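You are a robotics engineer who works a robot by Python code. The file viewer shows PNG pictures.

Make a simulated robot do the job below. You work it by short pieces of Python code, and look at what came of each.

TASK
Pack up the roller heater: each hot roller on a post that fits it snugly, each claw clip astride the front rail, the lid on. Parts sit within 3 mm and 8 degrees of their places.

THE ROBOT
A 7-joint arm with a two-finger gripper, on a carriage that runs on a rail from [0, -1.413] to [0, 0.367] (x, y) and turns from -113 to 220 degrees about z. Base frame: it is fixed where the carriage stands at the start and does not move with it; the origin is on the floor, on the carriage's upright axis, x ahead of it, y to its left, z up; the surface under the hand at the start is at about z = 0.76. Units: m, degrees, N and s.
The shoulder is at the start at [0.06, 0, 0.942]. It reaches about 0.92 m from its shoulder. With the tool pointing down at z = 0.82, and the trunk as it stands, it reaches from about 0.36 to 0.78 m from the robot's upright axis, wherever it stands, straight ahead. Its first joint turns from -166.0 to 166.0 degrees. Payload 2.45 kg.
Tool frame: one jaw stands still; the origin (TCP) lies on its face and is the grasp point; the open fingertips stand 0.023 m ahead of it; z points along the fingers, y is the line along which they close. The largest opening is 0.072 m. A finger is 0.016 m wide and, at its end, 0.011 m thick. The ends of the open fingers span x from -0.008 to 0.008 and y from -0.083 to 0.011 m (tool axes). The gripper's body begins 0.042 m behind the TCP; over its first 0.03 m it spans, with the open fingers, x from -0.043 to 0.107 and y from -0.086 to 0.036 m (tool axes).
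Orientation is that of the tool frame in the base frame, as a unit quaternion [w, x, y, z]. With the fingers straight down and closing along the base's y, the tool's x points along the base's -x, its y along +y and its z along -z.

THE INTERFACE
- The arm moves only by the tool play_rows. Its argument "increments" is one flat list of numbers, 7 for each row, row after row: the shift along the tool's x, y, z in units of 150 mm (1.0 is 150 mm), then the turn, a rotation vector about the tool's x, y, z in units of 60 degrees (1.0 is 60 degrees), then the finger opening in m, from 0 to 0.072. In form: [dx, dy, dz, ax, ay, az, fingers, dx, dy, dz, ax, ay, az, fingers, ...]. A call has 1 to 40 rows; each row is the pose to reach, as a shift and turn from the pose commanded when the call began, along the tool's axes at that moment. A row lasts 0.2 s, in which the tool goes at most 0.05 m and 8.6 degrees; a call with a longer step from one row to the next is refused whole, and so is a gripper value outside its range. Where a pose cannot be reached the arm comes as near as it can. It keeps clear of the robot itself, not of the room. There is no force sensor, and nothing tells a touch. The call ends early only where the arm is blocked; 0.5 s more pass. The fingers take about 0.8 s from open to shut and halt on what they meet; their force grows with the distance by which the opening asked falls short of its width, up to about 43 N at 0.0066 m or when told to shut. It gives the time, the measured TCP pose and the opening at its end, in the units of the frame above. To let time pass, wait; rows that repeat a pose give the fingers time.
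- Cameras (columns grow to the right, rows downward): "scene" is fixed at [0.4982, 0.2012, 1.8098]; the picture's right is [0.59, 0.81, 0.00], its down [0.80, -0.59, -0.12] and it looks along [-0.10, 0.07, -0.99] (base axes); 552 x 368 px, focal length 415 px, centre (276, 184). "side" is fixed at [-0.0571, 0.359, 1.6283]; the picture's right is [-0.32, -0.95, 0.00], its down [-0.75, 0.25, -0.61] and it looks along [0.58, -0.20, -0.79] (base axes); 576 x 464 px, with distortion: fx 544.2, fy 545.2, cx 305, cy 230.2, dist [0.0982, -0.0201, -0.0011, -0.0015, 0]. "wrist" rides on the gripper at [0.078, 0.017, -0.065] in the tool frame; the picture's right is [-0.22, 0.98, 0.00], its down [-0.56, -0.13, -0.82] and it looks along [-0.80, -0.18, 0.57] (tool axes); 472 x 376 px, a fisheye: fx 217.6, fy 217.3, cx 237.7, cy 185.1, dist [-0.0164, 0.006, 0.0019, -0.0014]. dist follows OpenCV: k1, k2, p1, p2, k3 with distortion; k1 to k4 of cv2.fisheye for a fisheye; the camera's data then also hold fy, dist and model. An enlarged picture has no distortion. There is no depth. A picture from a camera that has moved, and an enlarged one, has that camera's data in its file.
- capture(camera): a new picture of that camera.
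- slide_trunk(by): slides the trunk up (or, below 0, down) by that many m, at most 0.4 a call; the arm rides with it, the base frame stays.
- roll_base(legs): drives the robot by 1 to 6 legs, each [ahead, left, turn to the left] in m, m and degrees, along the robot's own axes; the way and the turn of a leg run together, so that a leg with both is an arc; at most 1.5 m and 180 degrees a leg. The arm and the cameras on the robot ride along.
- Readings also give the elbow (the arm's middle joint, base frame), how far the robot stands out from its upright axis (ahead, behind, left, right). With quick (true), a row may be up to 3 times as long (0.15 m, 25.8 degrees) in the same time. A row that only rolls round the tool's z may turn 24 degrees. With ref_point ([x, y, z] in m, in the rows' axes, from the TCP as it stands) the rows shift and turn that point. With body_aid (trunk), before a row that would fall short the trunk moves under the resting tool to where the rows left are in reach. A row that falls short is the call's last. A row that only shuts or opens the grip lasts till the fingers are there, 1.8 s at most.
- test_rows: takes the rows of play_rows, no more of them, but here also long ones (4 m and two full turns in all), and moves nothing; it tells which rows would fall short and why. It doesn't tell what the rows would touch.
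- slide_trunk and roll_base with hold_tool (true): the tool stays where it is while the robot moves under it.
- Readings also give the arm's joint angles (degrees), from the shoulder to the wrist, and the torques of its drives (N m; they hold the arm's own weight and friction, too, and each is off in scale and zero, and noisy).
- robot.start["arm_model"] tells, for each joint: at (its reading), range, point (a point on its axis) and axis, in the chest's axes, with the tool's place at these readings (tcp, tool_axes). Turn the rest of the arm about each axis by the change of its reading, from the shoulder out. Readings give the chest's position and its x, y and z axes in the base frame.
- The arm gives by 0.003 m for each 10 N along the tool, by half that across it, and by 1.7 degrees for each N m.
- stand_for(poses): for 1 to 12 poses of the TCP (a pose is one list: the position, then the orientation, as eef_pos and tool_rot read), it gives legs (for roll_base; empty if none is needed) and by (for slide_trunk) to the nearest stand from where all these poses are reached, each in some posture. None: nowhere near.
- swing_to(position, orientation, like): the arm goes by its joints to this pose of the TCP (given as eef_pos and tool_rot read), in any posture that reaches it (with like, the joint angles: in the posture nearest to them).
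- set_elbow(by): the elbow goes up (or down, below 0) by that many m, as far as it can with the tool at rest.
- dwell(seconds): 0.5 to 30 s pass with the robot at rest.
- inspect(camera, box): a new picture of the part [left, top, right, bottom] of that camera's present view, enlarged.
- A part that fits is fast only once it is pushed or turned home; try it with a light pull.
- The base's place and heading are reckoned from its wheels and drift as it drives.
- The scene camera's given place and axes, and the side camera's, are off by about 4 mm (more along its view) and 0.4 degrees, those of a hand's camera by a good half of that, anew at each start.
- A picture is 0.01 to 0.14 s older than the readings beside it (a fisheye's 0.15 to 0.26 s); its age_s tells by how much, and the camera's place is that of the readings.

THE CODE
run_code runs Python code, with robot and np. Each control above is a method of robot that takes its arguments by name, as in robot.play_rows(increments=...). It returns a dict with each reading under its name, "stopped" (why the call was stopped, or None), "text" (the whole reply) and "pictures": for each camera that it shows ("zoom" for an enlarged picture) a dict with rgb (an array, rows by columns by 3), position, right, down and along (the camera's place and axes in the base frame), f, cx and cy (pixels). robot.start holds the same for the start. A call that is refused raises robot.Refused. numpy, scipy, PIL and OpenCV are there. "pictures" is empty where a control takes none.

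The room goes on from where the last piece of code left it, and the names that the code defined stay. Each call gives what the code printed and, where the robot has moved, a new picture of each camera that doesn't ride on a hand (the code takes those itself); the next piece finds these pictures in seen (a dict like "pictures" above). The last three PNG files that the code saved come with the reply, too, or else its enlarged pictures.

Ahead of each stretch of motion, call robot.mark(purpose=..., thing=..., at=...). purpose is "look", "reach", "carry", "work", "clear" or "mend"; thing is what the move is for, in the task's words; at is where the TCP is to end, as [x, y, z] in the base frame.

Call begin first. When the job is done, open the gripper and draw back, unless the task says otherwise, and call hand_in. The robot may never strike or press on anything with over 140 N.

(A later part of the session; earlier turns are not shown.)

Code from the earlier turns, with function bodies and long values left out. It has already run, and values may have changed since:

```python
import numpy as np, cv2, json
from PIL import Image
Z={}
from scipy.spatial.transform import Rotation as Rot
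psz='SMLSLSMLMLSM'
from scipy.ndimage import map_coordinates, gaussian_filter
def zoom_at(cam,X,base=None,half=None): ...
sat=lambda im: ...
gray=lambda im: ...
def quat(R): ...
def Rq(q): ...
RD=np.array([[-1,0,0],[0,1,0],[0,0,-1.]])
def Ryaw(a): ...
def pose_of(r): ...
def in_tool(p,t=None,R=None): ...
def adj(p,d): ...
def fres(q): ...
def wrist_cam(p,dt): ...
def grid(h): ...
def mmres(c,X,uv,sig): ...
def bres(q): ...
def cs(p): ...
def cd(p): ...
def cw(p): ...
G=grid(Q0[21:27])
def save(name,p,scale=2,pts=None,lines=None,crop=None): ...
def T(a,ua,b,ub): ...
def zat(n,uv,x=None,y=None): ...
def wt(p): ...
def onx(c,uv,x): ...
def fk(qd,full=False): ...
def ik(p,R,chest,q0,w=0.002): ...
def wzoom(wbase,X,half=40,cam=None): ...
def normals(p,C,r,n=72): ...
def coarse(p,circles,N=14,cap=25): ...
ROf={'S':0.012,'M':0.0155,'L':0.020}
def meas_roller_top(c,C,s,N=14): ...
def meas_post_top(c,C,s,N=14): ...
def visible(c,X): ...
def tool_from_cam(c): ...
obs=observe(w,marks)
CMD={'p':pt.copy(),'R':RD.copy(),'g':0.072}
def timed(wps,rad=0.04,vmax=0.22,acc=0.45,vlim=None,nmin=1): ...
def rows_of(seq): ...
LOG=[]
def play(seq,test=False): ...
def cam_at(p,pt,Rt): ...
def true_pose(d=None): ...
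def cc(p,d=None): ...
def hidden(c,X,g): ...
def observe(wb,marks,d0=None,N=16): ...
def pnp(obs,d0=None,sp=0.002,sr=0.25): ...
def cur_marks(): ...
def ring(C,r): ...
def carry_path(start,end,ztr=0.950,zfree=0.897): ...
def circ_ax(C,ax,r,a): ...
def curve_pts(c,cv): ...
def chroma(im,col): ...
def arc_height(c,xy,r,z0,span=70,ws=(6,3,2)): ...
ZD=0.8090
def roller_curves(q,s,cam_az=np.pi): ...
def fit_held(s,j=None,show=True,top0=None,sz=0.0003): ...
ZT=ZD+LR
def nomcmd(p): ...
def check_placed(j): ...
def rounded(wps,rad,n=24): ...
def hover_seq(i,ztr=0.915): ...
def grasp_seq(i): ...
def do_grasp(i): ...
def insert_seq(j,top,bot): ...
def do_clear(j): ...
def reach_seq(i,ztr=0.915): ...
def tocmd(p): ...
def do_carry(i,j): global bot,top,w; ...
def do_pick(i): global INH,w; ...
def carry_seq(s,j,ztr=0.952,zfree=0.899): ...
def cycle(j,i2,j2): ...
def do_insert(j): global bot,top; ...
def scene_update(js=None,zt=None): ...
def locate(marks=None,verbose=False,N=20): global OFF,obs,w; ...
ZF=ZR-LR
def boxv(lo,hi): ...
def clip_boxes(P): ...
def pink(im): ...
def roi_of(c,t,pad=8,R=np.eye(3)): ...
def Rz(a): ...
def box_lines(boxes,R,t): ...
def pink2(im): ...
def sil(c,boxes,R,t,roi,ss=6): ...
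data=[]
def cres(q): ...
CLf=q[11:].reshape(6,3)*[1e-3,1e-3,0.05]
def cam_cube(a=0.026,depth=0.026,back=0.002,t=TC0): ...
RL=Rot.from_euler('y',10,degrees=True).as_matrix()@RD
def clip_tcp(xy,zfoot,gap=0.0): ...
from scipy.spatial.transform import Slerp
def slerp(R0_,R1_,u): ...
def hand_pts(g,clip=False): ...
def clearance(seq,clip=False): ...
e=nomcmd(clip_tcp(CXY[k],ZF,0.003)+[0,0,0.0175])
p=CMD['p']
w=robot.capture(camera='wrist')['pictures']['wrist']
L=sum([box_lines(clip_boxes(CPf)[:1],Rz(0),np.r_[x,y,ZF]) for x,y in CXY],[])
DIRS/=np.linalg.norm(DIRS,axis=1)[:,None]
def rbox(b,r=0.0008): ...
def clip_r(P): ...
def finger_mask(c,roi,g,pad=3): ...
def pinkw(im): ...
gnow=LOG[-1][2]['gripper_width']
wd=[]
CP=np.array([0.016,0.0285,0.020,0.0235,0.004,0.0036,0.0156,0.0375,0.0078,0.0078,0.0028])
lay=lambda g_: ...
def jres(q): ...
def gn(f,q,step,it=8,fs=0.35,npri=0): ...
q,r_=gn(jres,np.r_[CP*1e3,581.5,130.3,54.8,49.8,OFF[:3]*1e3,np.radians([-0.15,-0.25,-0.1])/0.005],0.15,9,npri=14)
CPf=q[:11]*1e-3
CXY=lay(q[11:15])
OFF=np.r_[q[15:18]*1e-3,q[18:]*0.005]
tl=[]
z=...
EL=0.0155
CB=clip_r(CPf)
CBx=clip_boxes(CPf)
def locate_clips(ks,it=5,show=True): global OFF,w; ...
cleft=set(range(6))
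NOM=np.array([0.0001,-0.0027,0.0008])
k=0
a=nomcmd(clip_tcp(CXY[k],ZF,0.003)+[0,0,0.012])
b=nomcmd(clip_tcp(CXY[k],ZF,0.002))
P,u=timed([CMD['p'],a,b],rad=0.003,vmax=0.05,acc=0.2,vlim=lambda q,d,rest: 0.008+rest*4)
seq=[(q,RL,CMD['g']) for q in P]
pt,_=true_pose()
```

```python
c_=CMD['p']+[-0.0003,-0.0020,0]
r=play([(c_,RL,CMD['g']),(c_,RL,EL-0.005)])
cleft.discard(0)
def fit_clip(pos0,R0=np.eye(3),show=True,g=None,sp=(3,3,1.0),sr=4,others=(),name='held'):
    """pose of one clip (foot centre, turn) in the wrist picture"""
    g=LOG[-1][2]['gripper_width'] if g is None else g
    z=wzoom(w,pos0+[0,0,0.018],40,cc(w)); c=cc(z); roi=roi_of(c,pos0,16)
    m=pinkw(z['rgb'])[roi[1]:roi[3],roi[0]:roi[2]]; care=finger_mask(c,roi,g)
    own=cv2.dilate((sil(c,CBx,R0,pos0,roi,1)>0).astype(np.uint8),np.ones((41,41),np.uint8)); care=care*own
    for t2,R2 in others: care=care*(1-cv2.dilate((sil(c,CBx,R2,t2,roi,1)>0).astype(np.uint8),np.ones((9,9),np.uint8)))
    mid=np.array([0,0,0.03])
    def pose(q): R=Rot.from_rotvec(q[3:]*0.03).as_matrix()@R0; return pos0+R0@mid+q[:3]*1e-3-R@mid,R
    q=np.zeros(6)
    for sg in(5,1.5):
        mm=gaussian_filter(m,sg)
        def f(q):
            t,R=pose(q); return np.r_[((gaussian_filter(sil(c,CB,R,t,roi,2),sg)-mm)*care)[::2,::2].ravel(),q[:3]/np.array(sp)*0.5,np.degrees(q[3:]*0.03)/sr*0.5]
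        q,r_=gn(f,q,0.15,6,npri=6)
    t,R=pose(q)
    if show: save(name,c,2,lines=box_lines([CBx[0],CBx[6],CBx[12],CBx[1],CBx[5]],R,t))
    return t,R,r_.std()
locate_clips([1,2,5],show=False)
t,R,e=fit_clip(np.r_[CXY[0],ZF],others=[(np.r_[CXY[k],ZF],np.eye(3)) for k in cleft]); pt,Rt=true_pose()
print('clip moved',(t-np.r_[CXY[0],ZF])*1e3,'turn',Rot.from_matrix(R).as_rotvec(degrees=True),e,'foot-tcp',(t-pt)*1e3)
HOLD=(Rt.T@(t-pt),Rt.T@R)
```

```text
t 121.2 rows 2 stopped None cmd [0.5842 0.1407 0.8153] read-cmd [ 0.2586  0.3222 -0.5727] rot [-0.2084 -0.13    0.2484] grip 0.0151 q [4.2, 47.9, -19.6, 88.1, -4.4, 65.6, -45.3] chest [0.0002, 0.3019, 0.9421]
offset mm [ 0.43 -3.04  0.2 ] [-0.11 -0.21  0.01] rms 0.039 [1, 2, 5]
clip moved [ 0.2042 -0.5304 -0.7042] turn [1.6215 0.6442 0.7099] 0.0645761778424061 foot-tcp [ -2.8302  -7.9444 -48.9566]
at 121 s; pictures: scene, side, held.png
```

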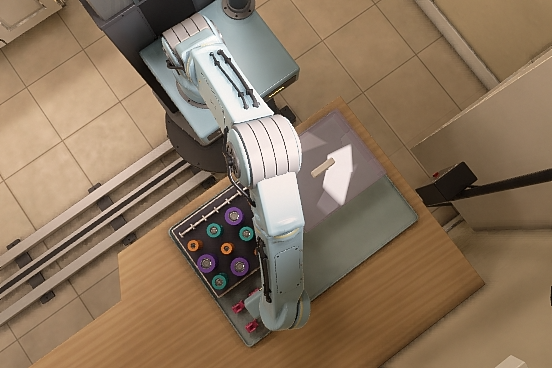

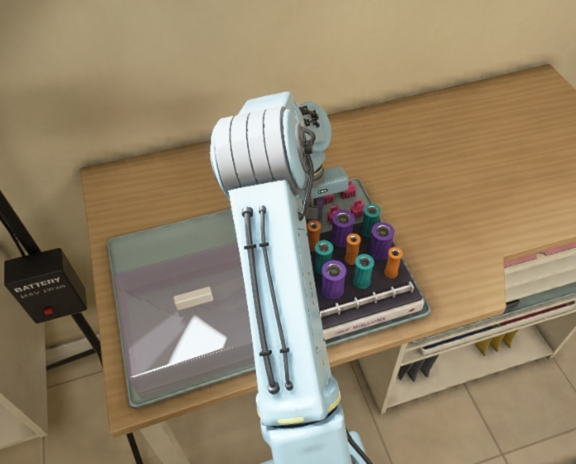

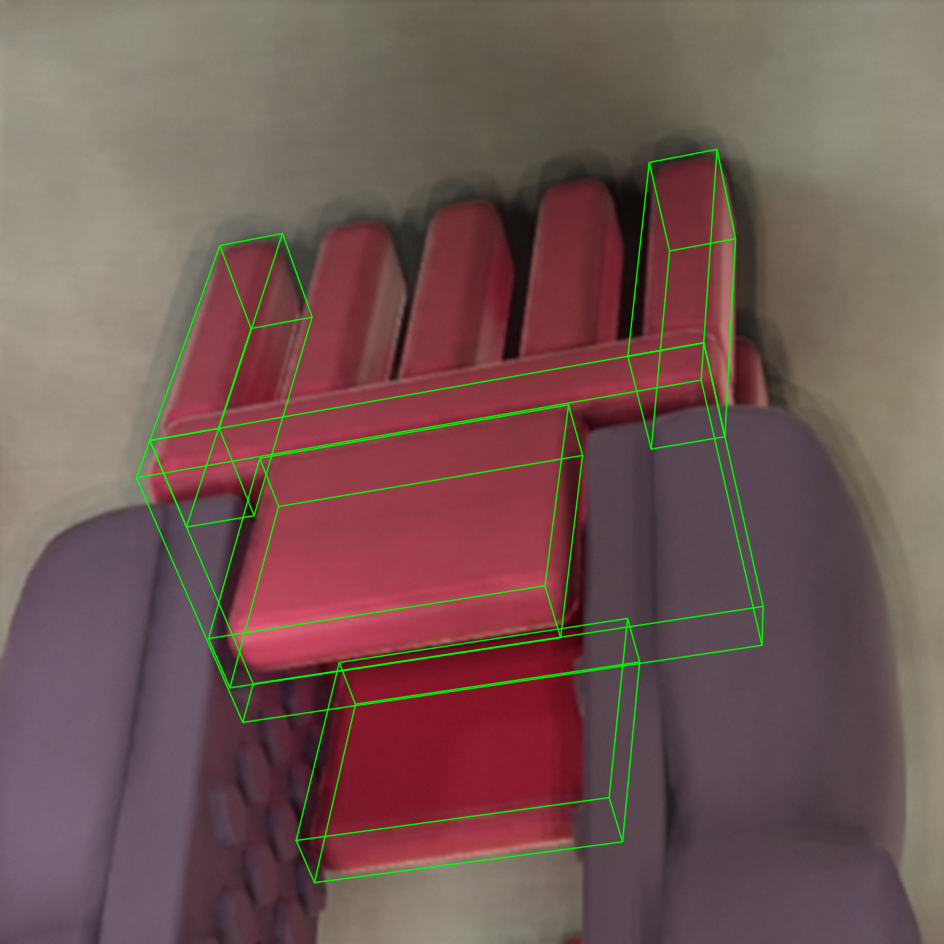

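```python
def fit_held_clip(H,show=True,others=(),sz=0.4,name='held'):
    """held clip: square to the pads; free in x, y, z and pitch"""
    pt,Rt=true_pose(); pos0=pt+Rt@H[0]; R0=Rt@H[1]; g=LOG[-1][2]['gripper_width']
    z=wzoom(w,pos0+[0,0,0.018],40,cc(w)); c=cc(z); roi=roi_of(c,pos0,16)
    m=pinkw(z['rgb'])[roi[1]:roi[3],roi[0]:roi[2]]; care=finger_mask(c,roi,g)
    own=cv2.dilate((sil(c,CBx,R0,pos0,roi,1)>0).astype(np.uint8),np.ones((31,31),np.uint8)); care=care*own
    for t2,R2 in others: care=care*(1-cv2.dilate((sil(c,CBx,R2,t2,roi,1)>0).astype(np.uint8),np.ones((9,9),np.uint8)))
    mid=np.array([0,0,0.031])
    def pose(q): R=Rot.from_rotvec(q[3:]*0.03).as_matrix()@R0; return pos0+R0@mid+q[:3]*1e-3-R@mid,R
    q=np.zeros(6)
    for sg in(5,1.5):
        mm=gaussian_filter(m,sg)
        def f(q):
            t,R=pose(q); return np.r_[((gaussian_filter(sil(c,CB,R,t,roi,2),sg)-mm)*care)[::2,::2].ravel(),q[:3]/np.array([2,1,sz]),np.degrees(q[3:]*0.03)/np.array([0.3,0.7,0.4])]
        q,r_=gn(f,q,0.15,6,npri=6)
    t,R=pose(q); print('held clip: change mm',np.round(q[:3],2),'turn',np.round(Rot.from_matrix(R).as_rotvec(degrees=True),2),'foot-tcp',np.round((t-pt)*1e3,2),'rms',round(r_.std(),3))
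    if show: save(name,c,2,lines=box_lines([CBx[0],CBx[6],CBx[12],CBx[1],CBx[5]],R,t))
    return t,R,z
OFF[2]=0.0007; OFF[0]=0.00047
pt,Rt=true_pose(); HOLD=(Rt.T@(np.array([CXY[0,0],pt[1]-EL/2+0.0002,ZF])-pt),RL.T)
print((Rt@HOLD[0])*1e3)
t,R,zg=fit_held_clip(HOLD,name='a')
BAY=np.array([[0.36415-0.0021*(k-2.5)*0.03382,0.1253+(k-2.5)*0.03382] for k in range(6)]); ZRAIL=0.8238
def clip_carry_seq(b,H,ztr=0.940):
    st=CMD['p']; end=nomcmd(np.r_[BAY[b],ZRAIL+0.004]-RL@H[0])
    P,u=timed([st,[st[0],st[1],ztr],[end[0],end[1],ztr],end],rad=[(0.07,0.035),(0.022,0.028)],vlim=lambda q,d,rest: 0.008+rest*3)
    return [(p,RL,CMD['g']) for p in P]
NOM=np.array([0.0002,-0.0022,0.0009])
seq=clip_carry_seq(5,HOLD); print(np.array([s_[0] for s_ in seq]),clearance(seq,True)); print(play(seq,True)['text'])
```

```text
[ -3.07  -7.55 -48.75]
held clip: change mm [ 0.3  -0.75  0.27] turn [0.46 0.22 0.32] foot-tcp [ -3.    -7.99 -48.47] rms 0.069
[[0.5842 0.1407 0.8259]
 [0.5842 0.1407 0.8544]
 [0.5827 0.1412 0.8972]
 [0.5655 0.1475 0.9357]
 [0.5249 0.1622 0.94  ]
 [0.4836 0.1772 0.94  ]
 [0.4423 0.1922 0.94  ]
 [0.401  0.2072 0.94  ]
 [0.369  0.2188 0.9265]
 [0.367  0.2195 0.9025]
 [0.367  0.2195 0.8892]
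 [0.367  0.2195 0.8819]
 [0.367  0.2195 0.8779]
 [0.367  0.2195 0.8757]] (0.0149, 0, 10)
every row is in reach
at 121 s; pictures: scene, side, a.png
```

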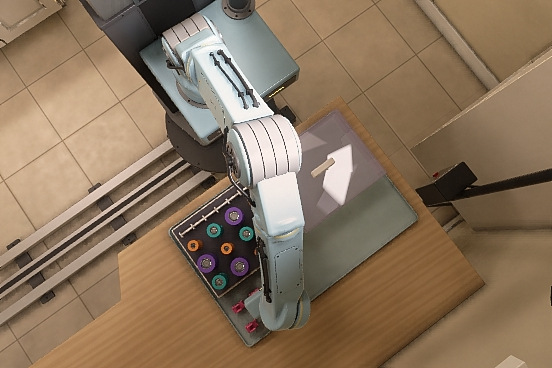

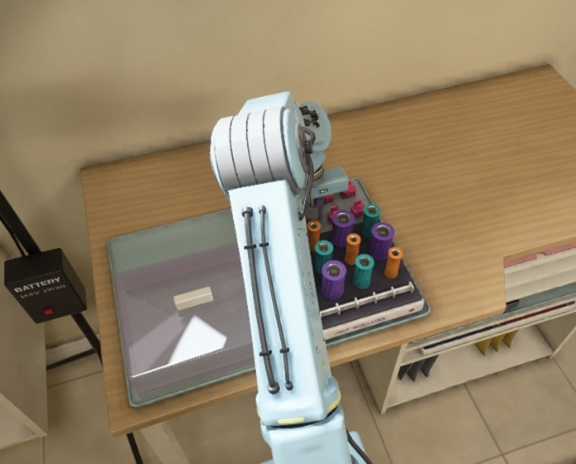

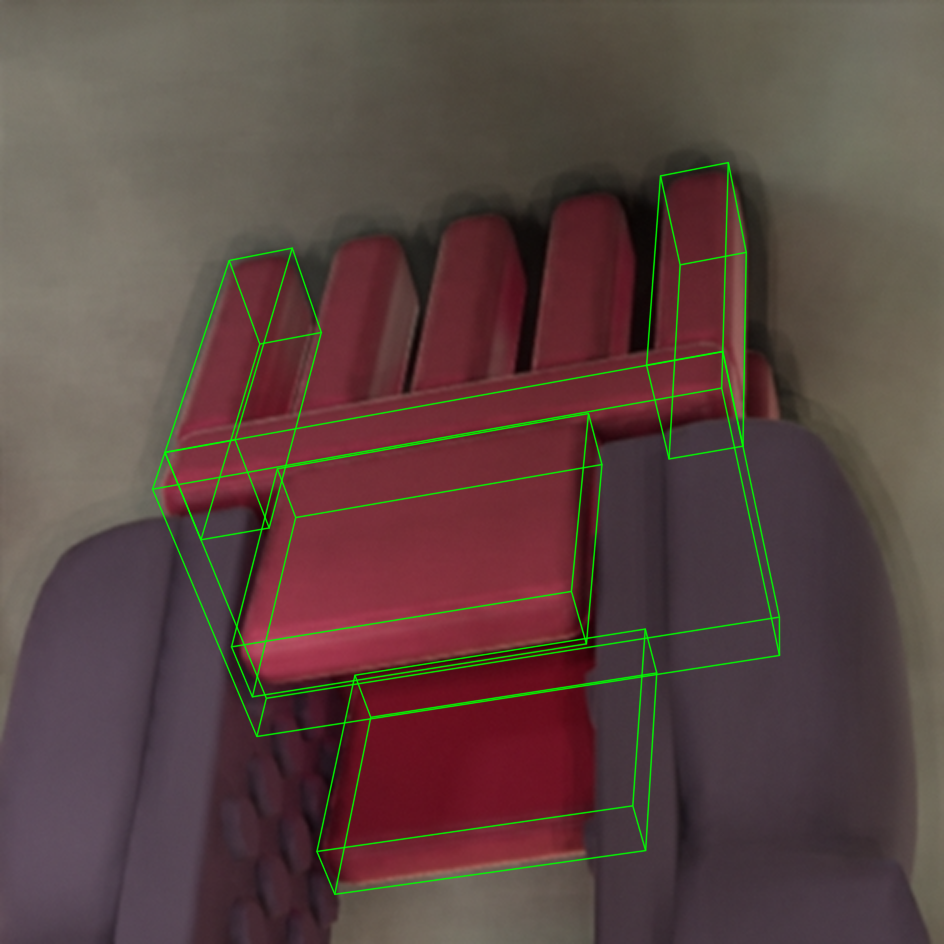

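```python
HOLD=(RL.T@np.array([-0.00305,-0.0079,-0.0486]),RL.T)
seq=clip_carry_seq(5,HOLD)
robot.mark(purpose='carry',thing='claw clip',at=[float(v) for v in clip_tcp(BAY[5],ZD)])
r=play(seq); OFF[:3]=NOM
locate(verbose=True)
t,R,zh=fit_held_clip(HOLD,name='a'); print('foot-bay',(t-np.r_[BAY[5],ZRAIL])*1e3)
RP_=np.array([0.004,0.0148,0.003,0.014,0.016])  # rail thickness, height, divider thickness, width, height
def rail_boxes(P,x0=0.36415,y0=0.1253,pitch=0.03382):
    t_,h,dt,dw,dh=P; B=[boxv([-t_/2,-3*pitch,0],[t_/2,3*pitch,h])]+[boxv([-dw/2,(k-3)*pitch-dt/2,0],[dw/2,(k-3)*pitch+dt/2,dh]) for k in range(7)]
    return [b@Rz(0.0021).T+[x0,y0,ZD] for b in B]
zr=wzoom(w,np.r_[BAY[5],0.825]+[0,-0.02,0],62,cc(w))
save('b',cc(zr),2,lines=box_lines(rail_boxes(RP_),np.eye(3),np.zeros(3))); save('w',cc(w));
```

```text
t 124.5 rows 15 stopped None cmd [0.3668 0.22   0.8755] read-cmd [-0.8224 -0.35   -0.4   ] rot [-0.1042 -0.13    0.1242] grip 0.0151 q [-6.5, 18.4, -23.8, 133.8, -4.8, 45.3, -34.5] chest [0.0002, 0.3019, 0.9422]
on2 [-0.0662 -0.099 ] -0.04 0.05 40 False
on1 [-0.0729  0.0054] -0.01 0.08 72 True
on0 [ 0.0273 -0.028 ] 0.06 0.11 72 True
offset mm [ 0.69 -2.2   1.47] deg [-0.09 -0.21 -0.08] sd [0.92 0.75 0.76] used ['on1', 'on0'] rms 0.01 max 0.01
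held clip: change mm [-0.17 -0.08  0.68] turn [ 0.4   0.42 -0.14] foot-tcp [ -3.4   -7.79 -47.92] rms 0.049
foot-bay [0.1429 0.1102 5.2522]
at 125 s; pictures: scene, side, a.png, b.png, w.png
```

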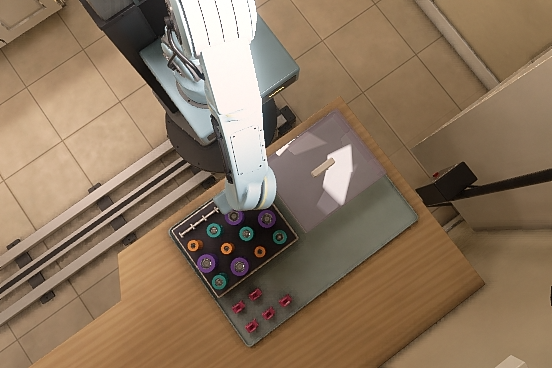

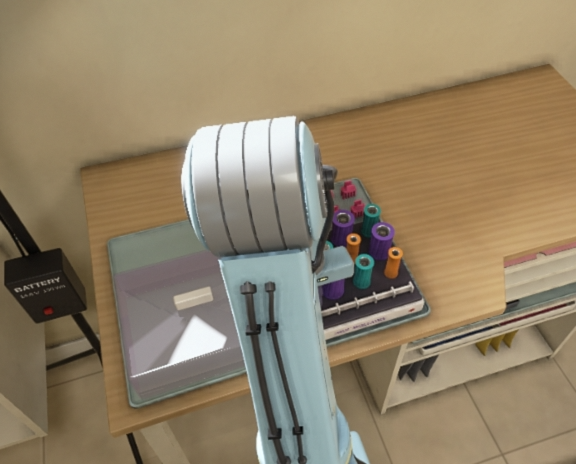

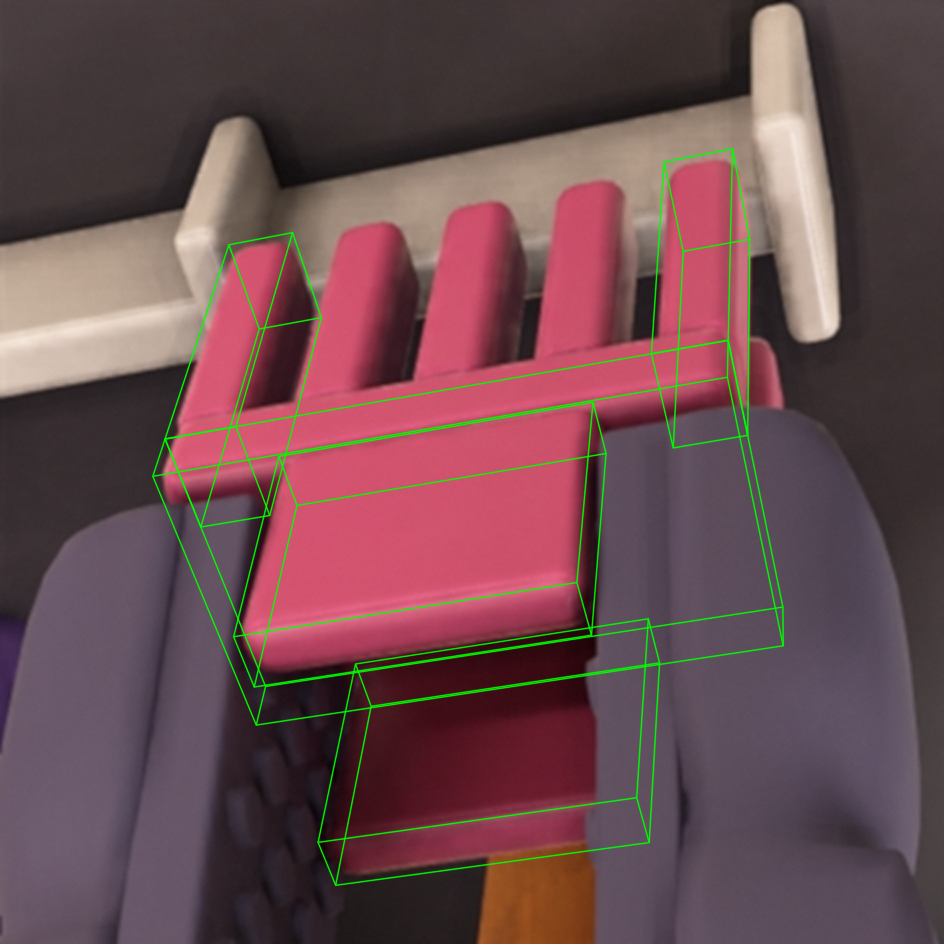

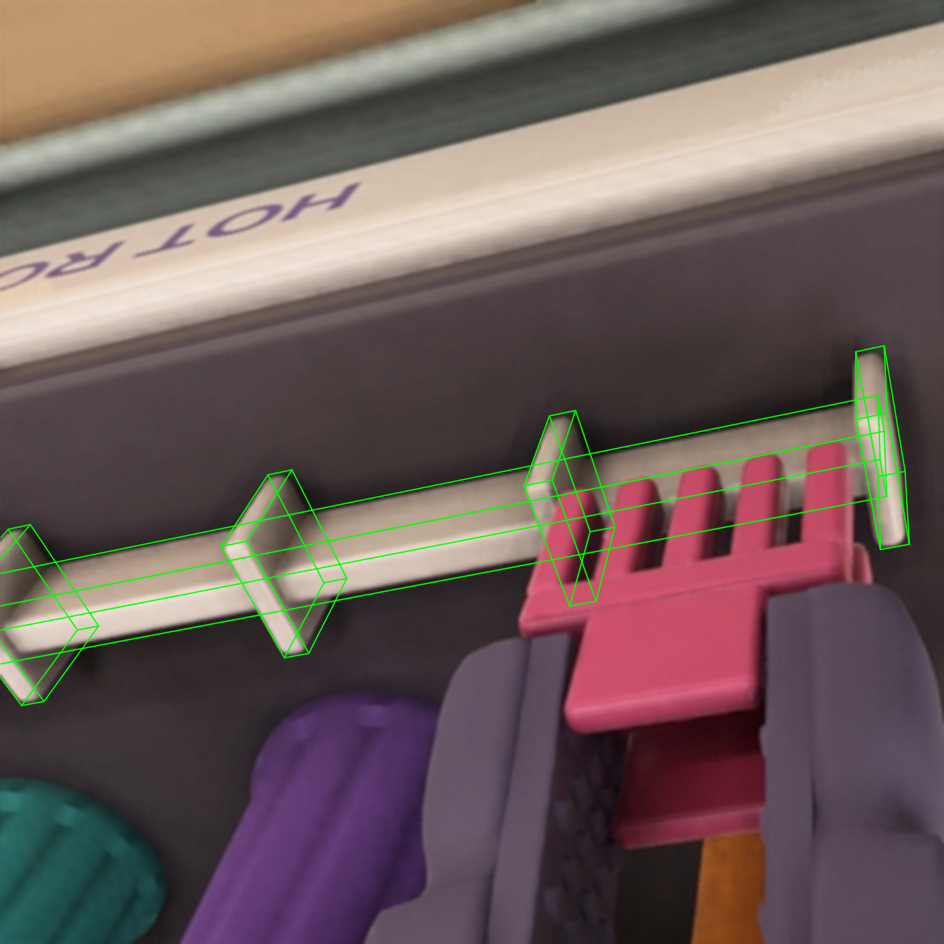

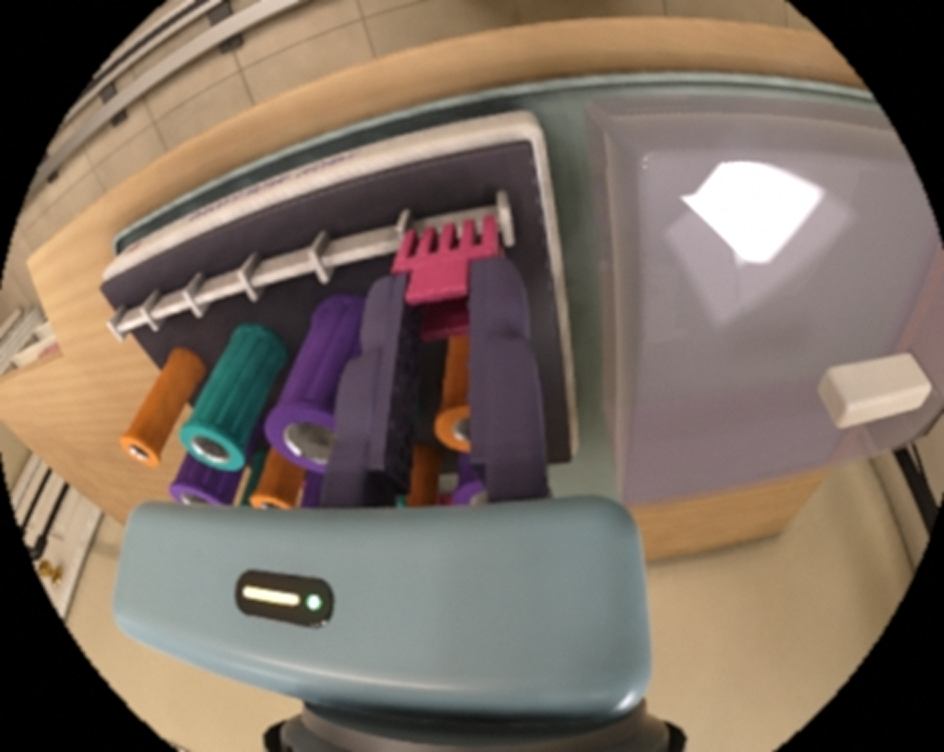

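```python
def cream(im):
    im=gaussian_filter(im.astype(float),(0.4,0.4,0)); g=im[...,1]
    k=np.ones((7,7),np.uint8); hi=cv2.dilate(g,k); lo=cv2.erode(g,k); thr=np.percentile(g,20)+35
    core=(g>thr)
    edge=cv2.morphologyEx(core.astype(np.uint8),cv2.MORPH_GRADIENT,np.ones((3,3),np.uint8))>0
    hi=cv2.dilate(g,np.ones((3,3),np.uint8)); lo=cv2.erode(g,np.ones((5,5),np.uint8))
    return np.where(edge,np.clip((g-lo)/np.maximum(hi-lo,20),0,1),core*1.0)
def rail_r(P,x0=0.36415,y0=0.1253,pitch=0.03382):
    t_,h,dt,dw,dh=P; B=[rbox(boxv([-t_/2,-3*pitch,-0.002],[t_/2,3*pitch,h]),0.0006)]+[rbox(boxv([-dw/2,(k-3)*pitch-dt/2,0],[dw/2,(k-3)*pitch+dt/2,dh]),0.0006) for k in range(7)]
    B[0][:,2]=np.maximum(B[0][:,2],0)
    return [b@Rz(0.0021).T+[x0,y0,ZD] for b in B]
I3=np.eye(3); O3=np.zeros(3)
def rail_data(c,wrist=False,clips=(),band=13):
    H,Wd=c['rgb'].shape[:2]; full=[0,0,Wd,H]; B=rail_r(RP_)
    if wrist: B=[b for b in B]
    m0=sil(c,B,I3,O3,full,1)>0.5; care=cv2.dilate(m0.astype(np.uint8),np.ones((band,band),np.uint8))
    ys,xs=np.nonzero(care); roi=[int(xs.min()),int(ys.min()),int(xs.max()+1),int(ys.max()+1)]
    care=care[roi[1]:roi[3],roi[0]:roi[2]].astype(float); care[:3]=0; care[-3:]=0; care[:,:3]=0; care[:,-3:]=0
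    if wrist: care=care*finger_mask(c,roi,LOG[-1][2]['gripper_width'])
    for t2,R2 in clips: care=care*(1-cv2.dilate((sil(c,CBx,R2,t2,roi,1)>0).astype(np.uint8),np.ones((band-2,band-2),np.uint8)))
    return roi,cream(c['rgb'])[roi[1]:roi[3],roi[0]:roi[2]],care
fixed=[cs(Z['s_railA']),cs(Z['s_railB']),cd(Z['d_railA']),cd(Z['d_rail'])]
fd=[(c,*rail_data(c,band=9)) for c in fixed]
wz=[wzoom(w,np.r_[BAY[b],0.82],42,cc(w)) for b in(5,4,2)]
wdta=[(z,*rail_data(cc(z),True,[(t,R)],17)) for z in wz]
lm=[o for o in obs if o['n']>=38 and o['e']<0.15]; d00=OFF.copy()
def rres(q):
    B=rail_r(q[:5]*1e-3,q[5]*1e-3,q[6]*1e-3,q[7]*1e-3); d=np.r_[q[8:11]*1e-3,q[11:14]*0.005]
    a=[((gaussian_filter(sil(c,B,I3,O3,roi,4)-m,1.0))*care).ravel()*0.6 for c,roi,m,care in fd]
    b=[((gaussian_filter(sil(cc(z,d),B,I3,O3,roi,2)-m,1.5))*care)[::2,::2].ravel()*0.6 for z,roi,m,care in wdta]
    return np.r_[np.concatenate(a+b),np.concatenate([mmres(cc(x['z'],d),x['C'],x['uv'],0.00012) for x in lm]),(d[3:]-np.radians([-0.15,-0.22,-0.08]))/np.radians(0.15)]
q,r_=gn(rres,np.r_[RP_*1e3,364.15,125.3,33.82,OFF[:3]*1e3,OFF[3:]/0.005],0.12,8,npri=9)
print(q[:5],q[5:8],q[8:11],np.degrees(q[11:]*0.005),r_[-9:])
RQ=q.copy(); dR=np.r_[q[8:11]*1e-3,q[11:14]*0.005]
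Bx=rail_boxes(q[:5]*1e-3,*(q[5:8]*1e-3))
save('a',cc(wz[1],dR),2,lines=box_lines(Bx,I3,O3)); save('b',fixed[1],3,lines=box_lines(Bx,I3,O3),crop=(300,250,1200,950))
Image.fromarray((cream(wz[1]['rgb'])*255).astype(np.uint8)).save('c.png')
```

```text
[ 2.4528 15.8582  2.6704 13.4363 16.2689] [363.8068 125.12    33.8502] [ 0.4042 -1.9626  1.5195] [-0.0929 -0.3194 -0.0546] [-0.3502  0.1697  0.0247  0.3282  0.445  -0.0812  0.3805 -0.6628  0.1695]
at 125 s; pictures: a.png, b.png, c.png
```

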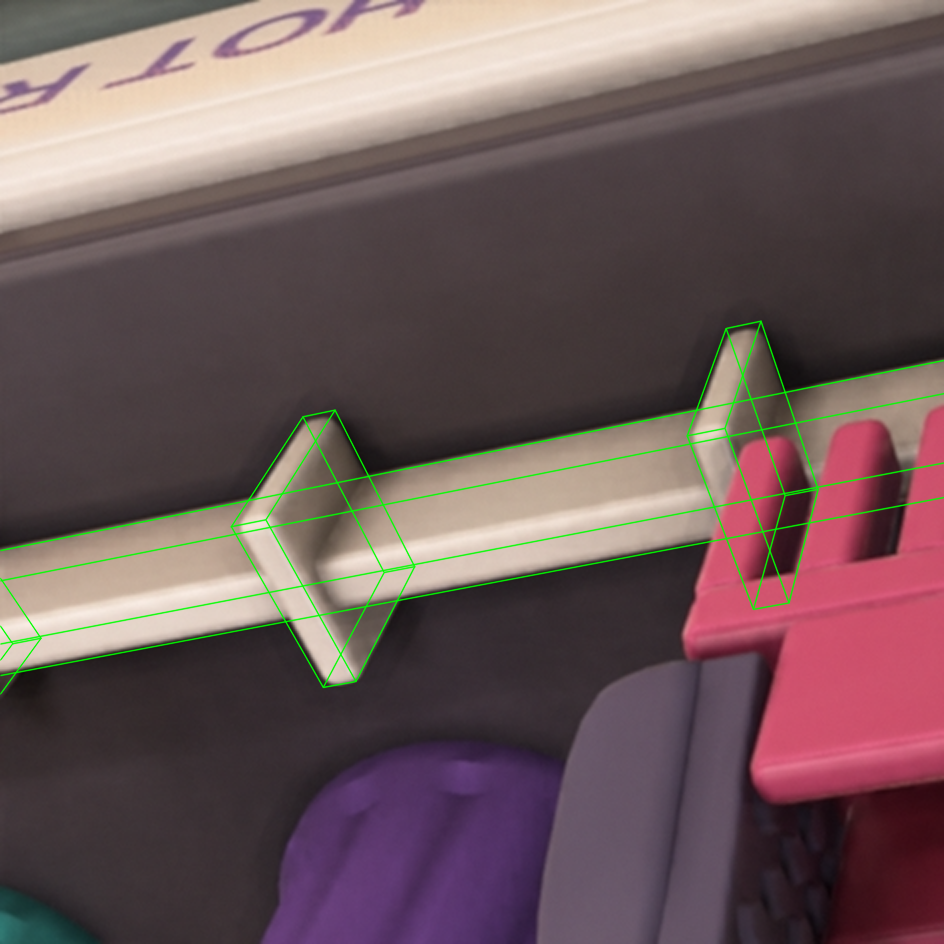

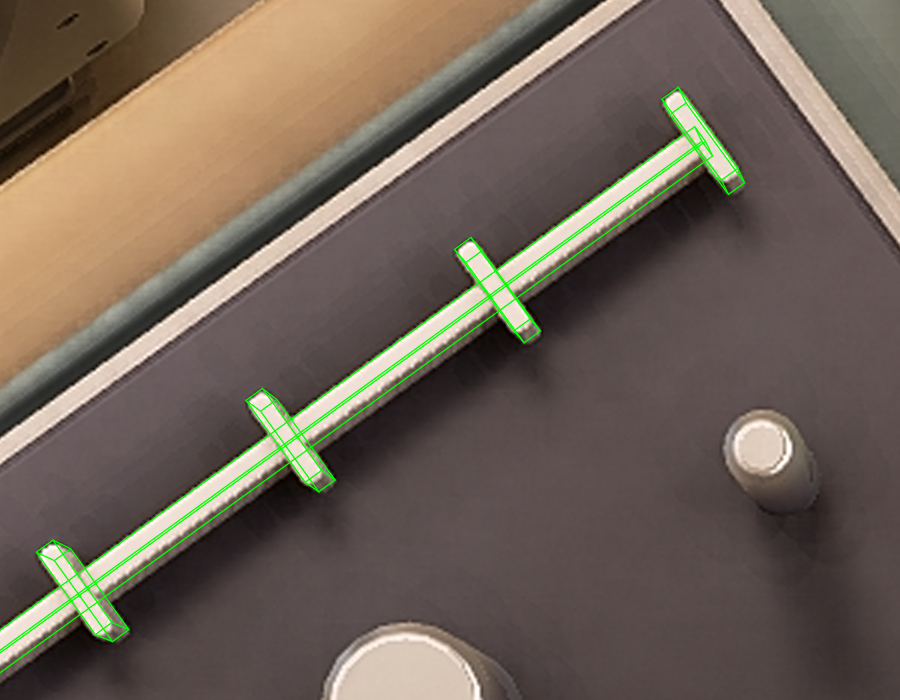

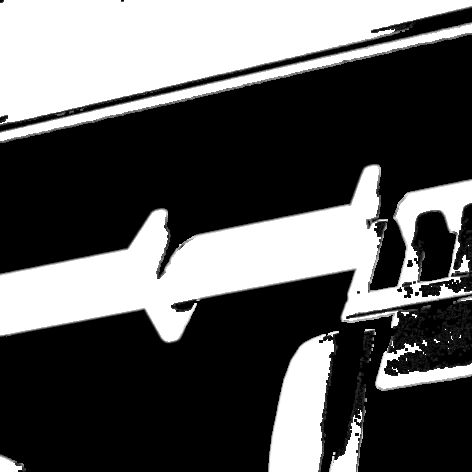

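```python
RPf=RQ[:5]*1e-3; RB_=rail_r(RPf,*(RQ[5:8]*1e-3)); RBx=rail_boxes(RPf,*(RQ[5:8]*1e-3))
BAY=np.array([[0.36385-0.0021*(k-2.5)*0.03385,0.12512+(k-2.5)*0.03385] for k in range(6)]); ZRAIL=ZD+0.0155
placedc=[]
def locate_rail(b,held=None):
    global OFF,w
    w=robot.capture(camera='wrist')['pictures']['wrist']
    ob=observe(w,cur_marks(),N=16); lm=[o for o in ob if o['n']>=38 and o['e']<0.15 and abs(o['dr'])<0.001]
    pt,Rt=true_pose(); clips=list(placedc)+([(pt+Rt@held[0],Rt@held[1])] if held else [])
    bs=sorted({b,max(b-1,0),max(b-3,0),min(b+1,5)}); wz=[wzoom(w,np.r_[BAY[k],0.82],42,cc(w)) for k in bs]; d0=OFF.copy()
    for sg,band,it in((4,35,4),(1.5,17,5)):
        if held: pt,Rt=true_pose(); clips[-1]=(pt+Rt@held[0],Rt@held[1])
        wd=[(z,*rail_data(cc(z),True,clips,band)) for z in wz]
        def f(q):
            d=np.r_[q[:3]*1e-3,q[3:]*0.005]
            a=[((gaussian_filter(sil(cc(z,d),RB_,I3,O3,roi,2)-m,sg))*care)[::2,::2].ravel()*0.6 for z,roi,m,care in wd]
            l=[np.clip(mmres(cc(x['z'],d),x['C'],x['uv'],0.00015),-20,20) for x in lm]
            return np.r_[np.concatenate(a+l),(d[:3]-d0[:3])/0.003,(d[3:]-np.radians([-0.12,-0.25,-0.08]))/np.radians(0.15)]
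        q,r_=gn(f,np.r_[OFF[:3]*1e3,OFF[3:]/0.005],0.12,it,npri=6+2*len(lm)); OFF=np.r_[q[:3]*1e-3,q[3:]*0.005]
    print('offset mm',np.round(q[:3],2),np.round(np.degrees(OFF[3:]),2),[o['name'] for o in lm],np.round(r_[-6-2*len(lm):-6]*0.15,2))
    return wz[bs.index(b)]
def show_rail(z,t,R,name='a'): save(name,cc(z),2,lines=box_lines([RBx[0]],I3,O3)+box_lines([CBx[1],CBx[5]],R,t))
OFF=dR.copy(); HOLD=(RL.T@np.array([-0.0032,-0.0078,-0.0483]),RL.T)
pt,Rt=true_pose(); foot=pt+Rt@HOLD[0]; e=BAY[5]-foot[:2]; print(e*1e3)
p=CMD['p']; zc=lambda zfoot: zfoot+0.0483-NOM[2]
a=np.r_[p[:2]+e,zc(ZRAIL+0.0015)]; b=np.r_[p[:2]+e,zc(ZRAIL-0.003)]
P,u=timed([p,a,b],rad=0.001,vmax=0.02,acc=0.15)
r=play([(q,RL,CMD['g']) for q in P]); print(r['joint torques'],LOG[-2][2]['joint torques'])
z=locate_rail(5,HOLD); t,R,zh=fit_held_clip(HOLD,show=False); print('foot-bay',(t-np.r_[BAY[5],ZRAIL])*1e3); show_rail(z,t,R)
```

```text
[-0.6162 -0.367 ]
t 125.2 rows 2 stopped None cmd [0.3662 0.2196 0.8689] read-cmd [-0.3063 -0.183  -1.5   ] rot [-0.2084 -0.13    0.2484] grip 0.0151 q [-6.1, 19.3, -23.4, 134.2, -3.8, 43.9, -34.7] chest [0.0003, 0.3019, 0.9421]
[0.42, -13.71, -0.7, -4.88, -0.11, 0.07, -0.07] [0.42, -13.24, -0.79, -5.15, -0.19, 0.11, 0.03]
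offset mm [ 0.87 -1.6   2.72] [-0.05 -0.31 -0.01] ['on2', 'on1', 'on0'] [-0.06 -0.06  0.03 -0.01 -0.06 -0.04]
held clip: change mm [ 0.04 -0.21  0.3 ] turn [ 0.45  0.39 -0.07] foot-tcp [ -3.28  -7.79 -48.01] rms 0.046
foot-bay [ 0.1226  0.4551 -0.8853]
at 125 s; pictures: scene, side, a.png
```

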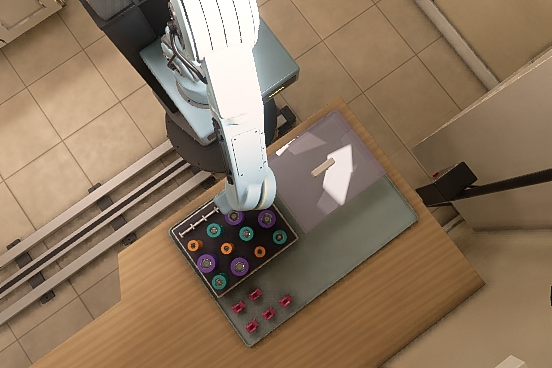

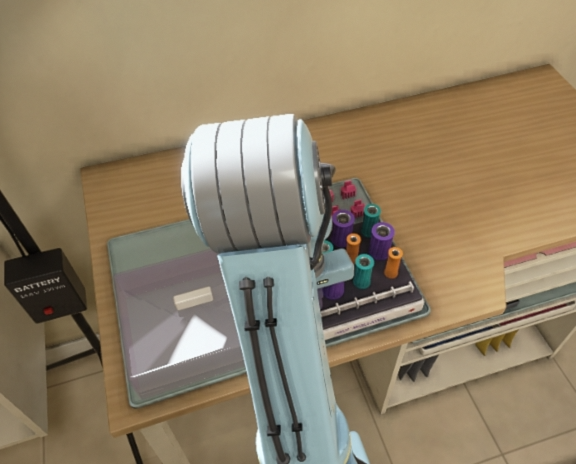

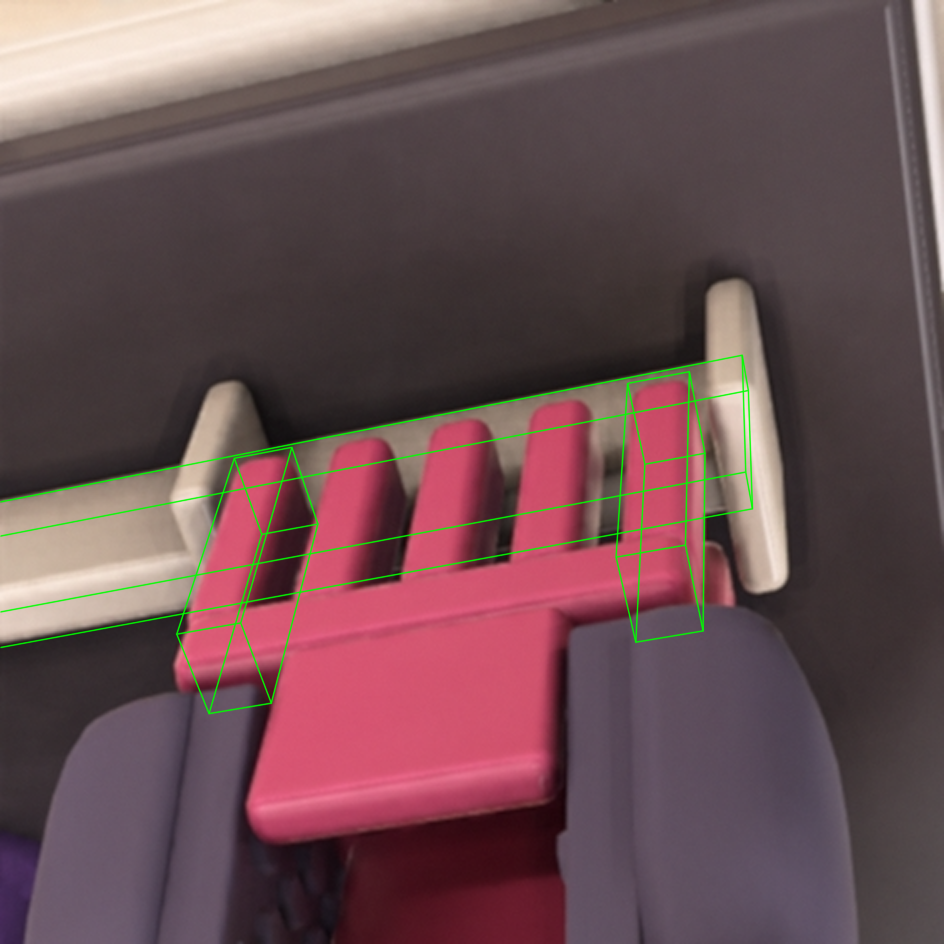

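```python
p=CMD['p']; b=np.r_[p[:2]+[-0.0001,-0.0003],zc(ZD+0.0001)]
P,u=timed([p,b],vmax=0.04,acc=0.2,vlim=lambda q,d,rest: 0.008+rest*5)
r=play([(q,RL,CMD['g']) for q in P]); print(r['joint torques'])
z=locate_rail(5,HOLD); t,R,zh=fit_held_clip(HOLD,show=False); print('foot-bay/deck',(t-np.r_[BAY[5],ZD])*1e3); show_rail(z,t,R,'b')
def clip_clear(b):
    p=CMD['p']; g=EL+0.006
    robot.mark(purpose='clear',thing='claw clip',at=[float(v) for v in p+[0,0.002,0.05]])
    P,u=timed([p+[0,0.0018,0],p+[0,0.002,0.004],p+[0,0.002,0.05]],rad=0.002,vmax=0.14)
    r=play([(p+[0,0.0018,0],RL,g)]+[(q,RL,g) for q in P]); OFF[:3]=NOM+[0,0,-0.002]
    placedc.append((np.r_[BAY[b],ZD],I3))
    z=locate_rail(b); t,R,e=fit_clip(np.r_[BAY[b],ZD],show=False,sp=(2,2,1),sr=1.5,others=placedc[:-1]); placedc[-1]=(t,R)
    print('placed clip - bay',np.round((t-np.r_[BAY[b],ZD])*1e3,2),'turn',np.round(Rot.from_matrix(R).as_rotvec(degrees=True),1),round(e,3)); show_rail(z,t,R,'placed')
if t[2]-ZD<0.003: clip_clear(5)
```

```text
t 126.0 rows 3 stopped None cmd [0.3661 0.2193 0.8565] read-cmd [-1.2063 -1.283  -0.8   ] rot [-0.2084 -0.13    0.2484] grip 0.0151 q [-5.3, 21.0, -22.7, 134.7, -2.0, 41.4, -34.9] chest [0.0001, 0.3019, 0.9422]
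[-0.15, -12.69, -0.44, -4.44, -0.1, 0.01, 0.06]
offset mm [ 1.33 -1.55  3.18] [-0.08 -0.21 -0.1 ] ['on2', 'on1'] [-0.03 -0.06  0.02 -0.06]
held clip: change mm [ 0.31 -0.38 -0.03] turn [ 0.54  0.92 -0.13] foot-tcp [ -3.33  -7.9  -48.33] rms 0.059
foot-bay/deck [0.4292 0.0829 2.3506]
t 127.4 rows 5 stopped None cmd [0.3661 0.2213 0.9065] read-cmd [ 0.0937 -0.883  -0.5   ] rot [-0.3326 -0.2442  0.1442] grip 0.0212 q [-8.0, 14.2, -24.6, 131.9, -9.6, 52.1, -33.3] chest [0.0002, 0.3019, 0.9421]
offset mm [ 0.82 -1.67 -1.5 ] [-0.2  -0.45  0.03] ['on5', 'on4', 'on1', 'on0'] [ 0.15 -0.02  0.08  0.07 -0.03  0.1  -0.08  0.05]
placed clip - bay [0.09 0.21 1.57] turn [0.  0.5 0.1] 0.07
at 127 s; pictures: scene, side, b.png, placed.png
```

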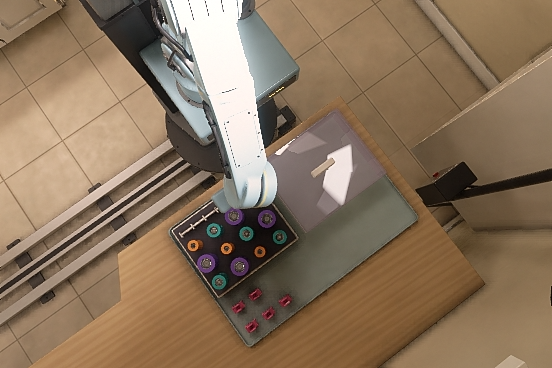

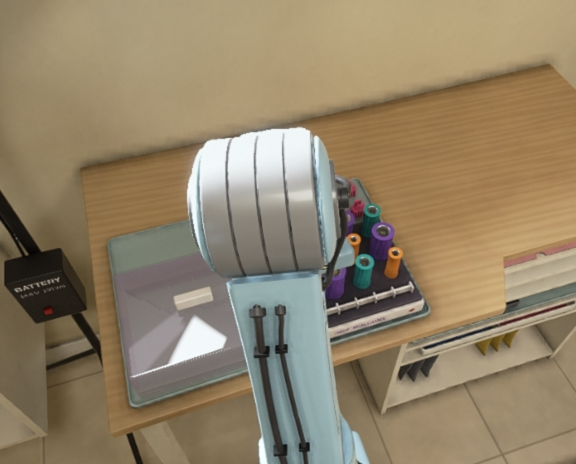

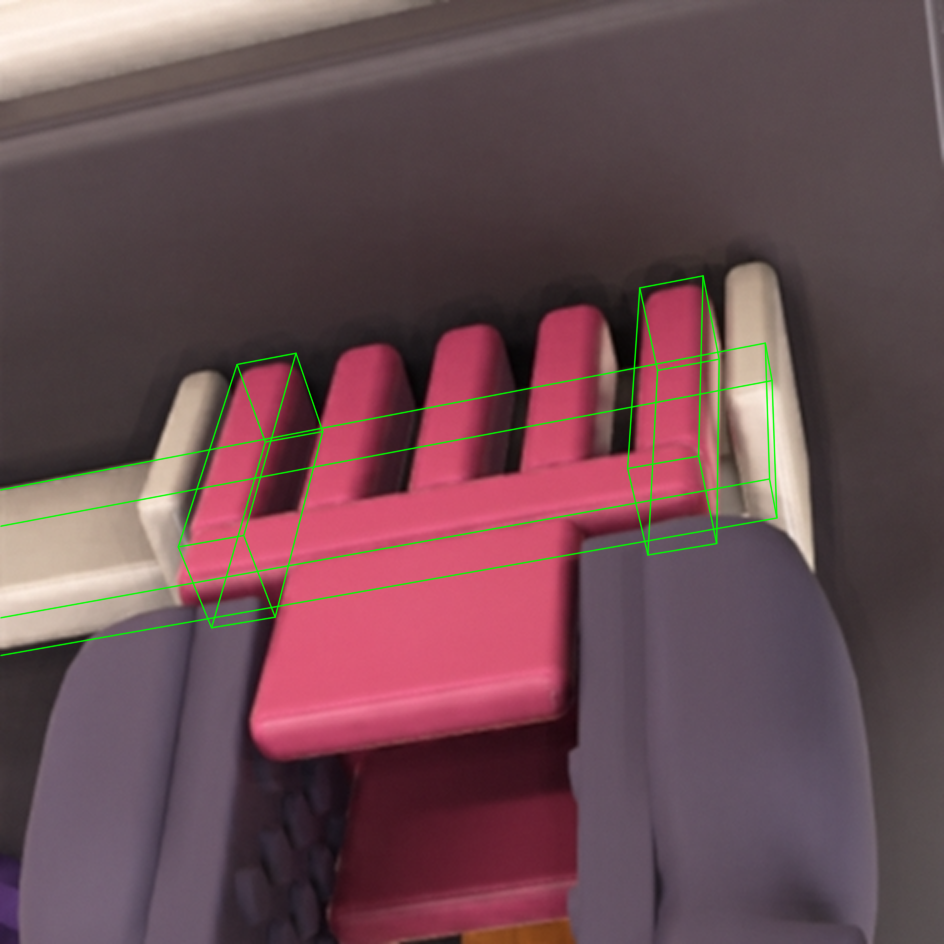

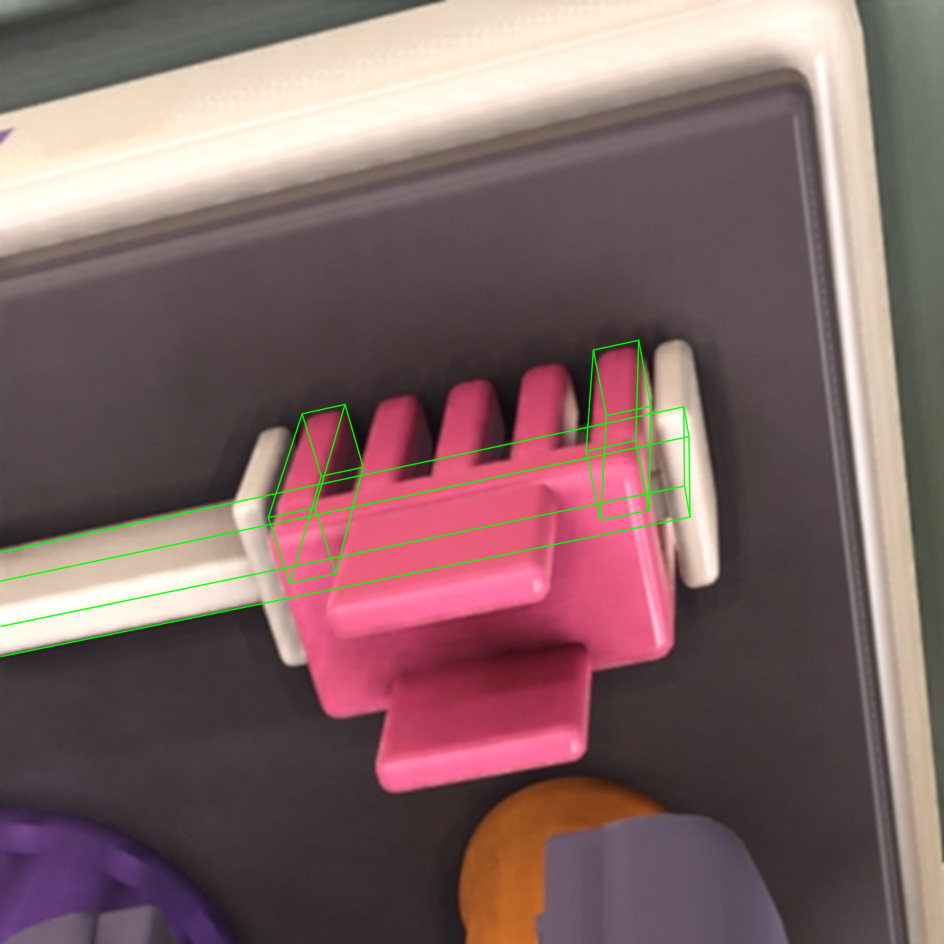

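```python
NOMP=np.array([0.0004,-0.0026,0.0008]); NOMR=np.array([0.0008,-0.0018,0.0010])
def clip_reach(k,ztr=0.916):
    global NOM
    NOM=NOMP; p=CMD['p']; e=nomcmd(clip_tcp(CXY[k],ZF,0.003))
    P,u=timed([p,[e[0],e[1],ztr],e],rad=[(0.03,0.045)],vlim=lambda q,d,rest: 0.012+rest*3)
    seq=[(q,RL,EL+0.008) for q in P]; cl=clearance(seq); print('clearance',cl); assert cl[0]>0.006
    robot.mark(purpose='reach',thing='claw clip',at=[float(v) for v in clip_tcp(CXY[k],ZF)])
    r=play(seq); OFF[:3]=NOM; OFF[3:]=np.radians([-0.18,-0.2,-0.06])
    locate_clips([k]+sorted(cleft-{k}),show=True)
    pt,_=true_pose(); err=pt-clip_tcp(CXY[k],ZF); print('tcp error',np.round(err*1e3,2)); return err
def clip_close(k,err):
    global HOLD,w
    c_=CMD['p']+[-err[0] if abs(err[0])>0.0008 else 0,-(err[1]-0.0002),0]; dx=c_[0]-CMD['p'][0]
    r=play([(c_,RL,CMD['g']),(c_,RL,EL-0.005)]); cleft.discard(k)
    w=robot.capture(camera='wrist')['pictures']['wrist']
    H=(RL.T@np.array([-0.003-err[0]-dx,-0.0078,-0.0487]),RL.T)
    t,R,_=fit_held_clip(H,show=False,others=[(np.r_[CXY[j],ZF],I3) for j in cleft],sz=1.0); pt,Rt=true_pose()
    HOLD=(Rt.T@(t-pt),RL.T)
    return abs(r['gripper_width']-0.0151)<0.001 and np.abs(Rot.from_matrix(R).as_rotvec(degrees=True)).max()<2.5
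def clip_carry(b):
    global NOM,HOLD
    NOM=NOMR; seq=clip_carry_seq(b,HOLD); cl=clearance(seq,True); print('clearance',cl); assert cl[0]>0.006
    robot.mark(purpose='carry',thing='claw clip',at=[float(v) for v in clip_tcp(BAY[b],ZD)])
    r=play(seq); OFF[:3]=NOM+[0,0,0.0005]; OFF[3:]=np.radians([-0.1,-0.28,-0.05])
    z=locate_rail(b,HOLD); t,R,_=fit_held_clip(HOLD,show=False,others=placedc); pt,Rt=true_pose()
    HOLD=((HOLD[0]+Rt.T@(t-pt))/2,RL.T); t=pt+Rt@HOLD[0]
    print('foot-bay',np.round((t-np.r_[BAY[b],ZRAIL])*1e3,2)); show_rail(z,t,R,'held'); return t
def check_fixed(bs):
    for b in bs:
        t0=np.r_[BAY[b],ZD]; dat=[]
        for c in(cs(zoom_at('scene',t0)),cd(zoom_at('side',t0))):
            roi=roi_of(c,t0,3); m=pink(c['rgb'])[roi[1]:roi[3],roi[0]:roi[2]]
            care=np.ones_like(m)
            for b2 in(b-1,b+1):
                if b2 in bs: care*=1-cv2.dilate((sil(c,CBx,I3,np.r_[BAY[b2],ZD],roi,1)>0).astype(np.uint8),np.ones((5,5),np.uint8))
            dat.append((c,roi,m,care))
        f=lambda q: np.r_[np.concatenate([(gaussian_filter(sil(c,CB,Rot.from_rotvec(q[3:]*0.03).as_matrix(),t0+q[:3]*1e-3,roi,4)-m,1.0)*care).ravel() for c,roi,m,care in dat]),q*0.2]
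        q,r_=gn(f,np.zeros(6),0.15,6,npri=6); print('bay',b,'off mm',np.round(q[:3],2),'turn',np.round(np.degrees(q[3:]*0.03),1),'rms',round(r_.std(),3),'pink px',[int(d[2].sum()) for d in dat])
err=clip_reach(3)
check_fixed([5])
save('a',zoom_at('side',np.r_[BAY[4],ZD+0.02]));
```

```text
clearance (0.0134, 1, 3)
t 130.5 rows 13 stopped None cmd [0.639  0.1437 0.8153] read-cmd [-0.0447  0.2022  0.1273] rot [-0.3326 -0.13    0.1442] grip 0.0232 q [4.8, 54.1, -18.4, 73.5, -8.1, 75.5, -45.0] chest [0.0002, 0.3019, 0.9417]
offset mm [ 0.32 -2.29  1.84] [-0.23 -0.28 -0.04] rms 0.059 [3, 1, 2, 4, 5]
tcp error [-0.08  3.31  1.04]
bay 5 off mm [ 1.06 -0.8  -0.82] turn [-2.1 -2.1 -1.3] rms 0.448 pink px [284, 198]
at 130 s; pictures: scene, side, z.png, a.png
```

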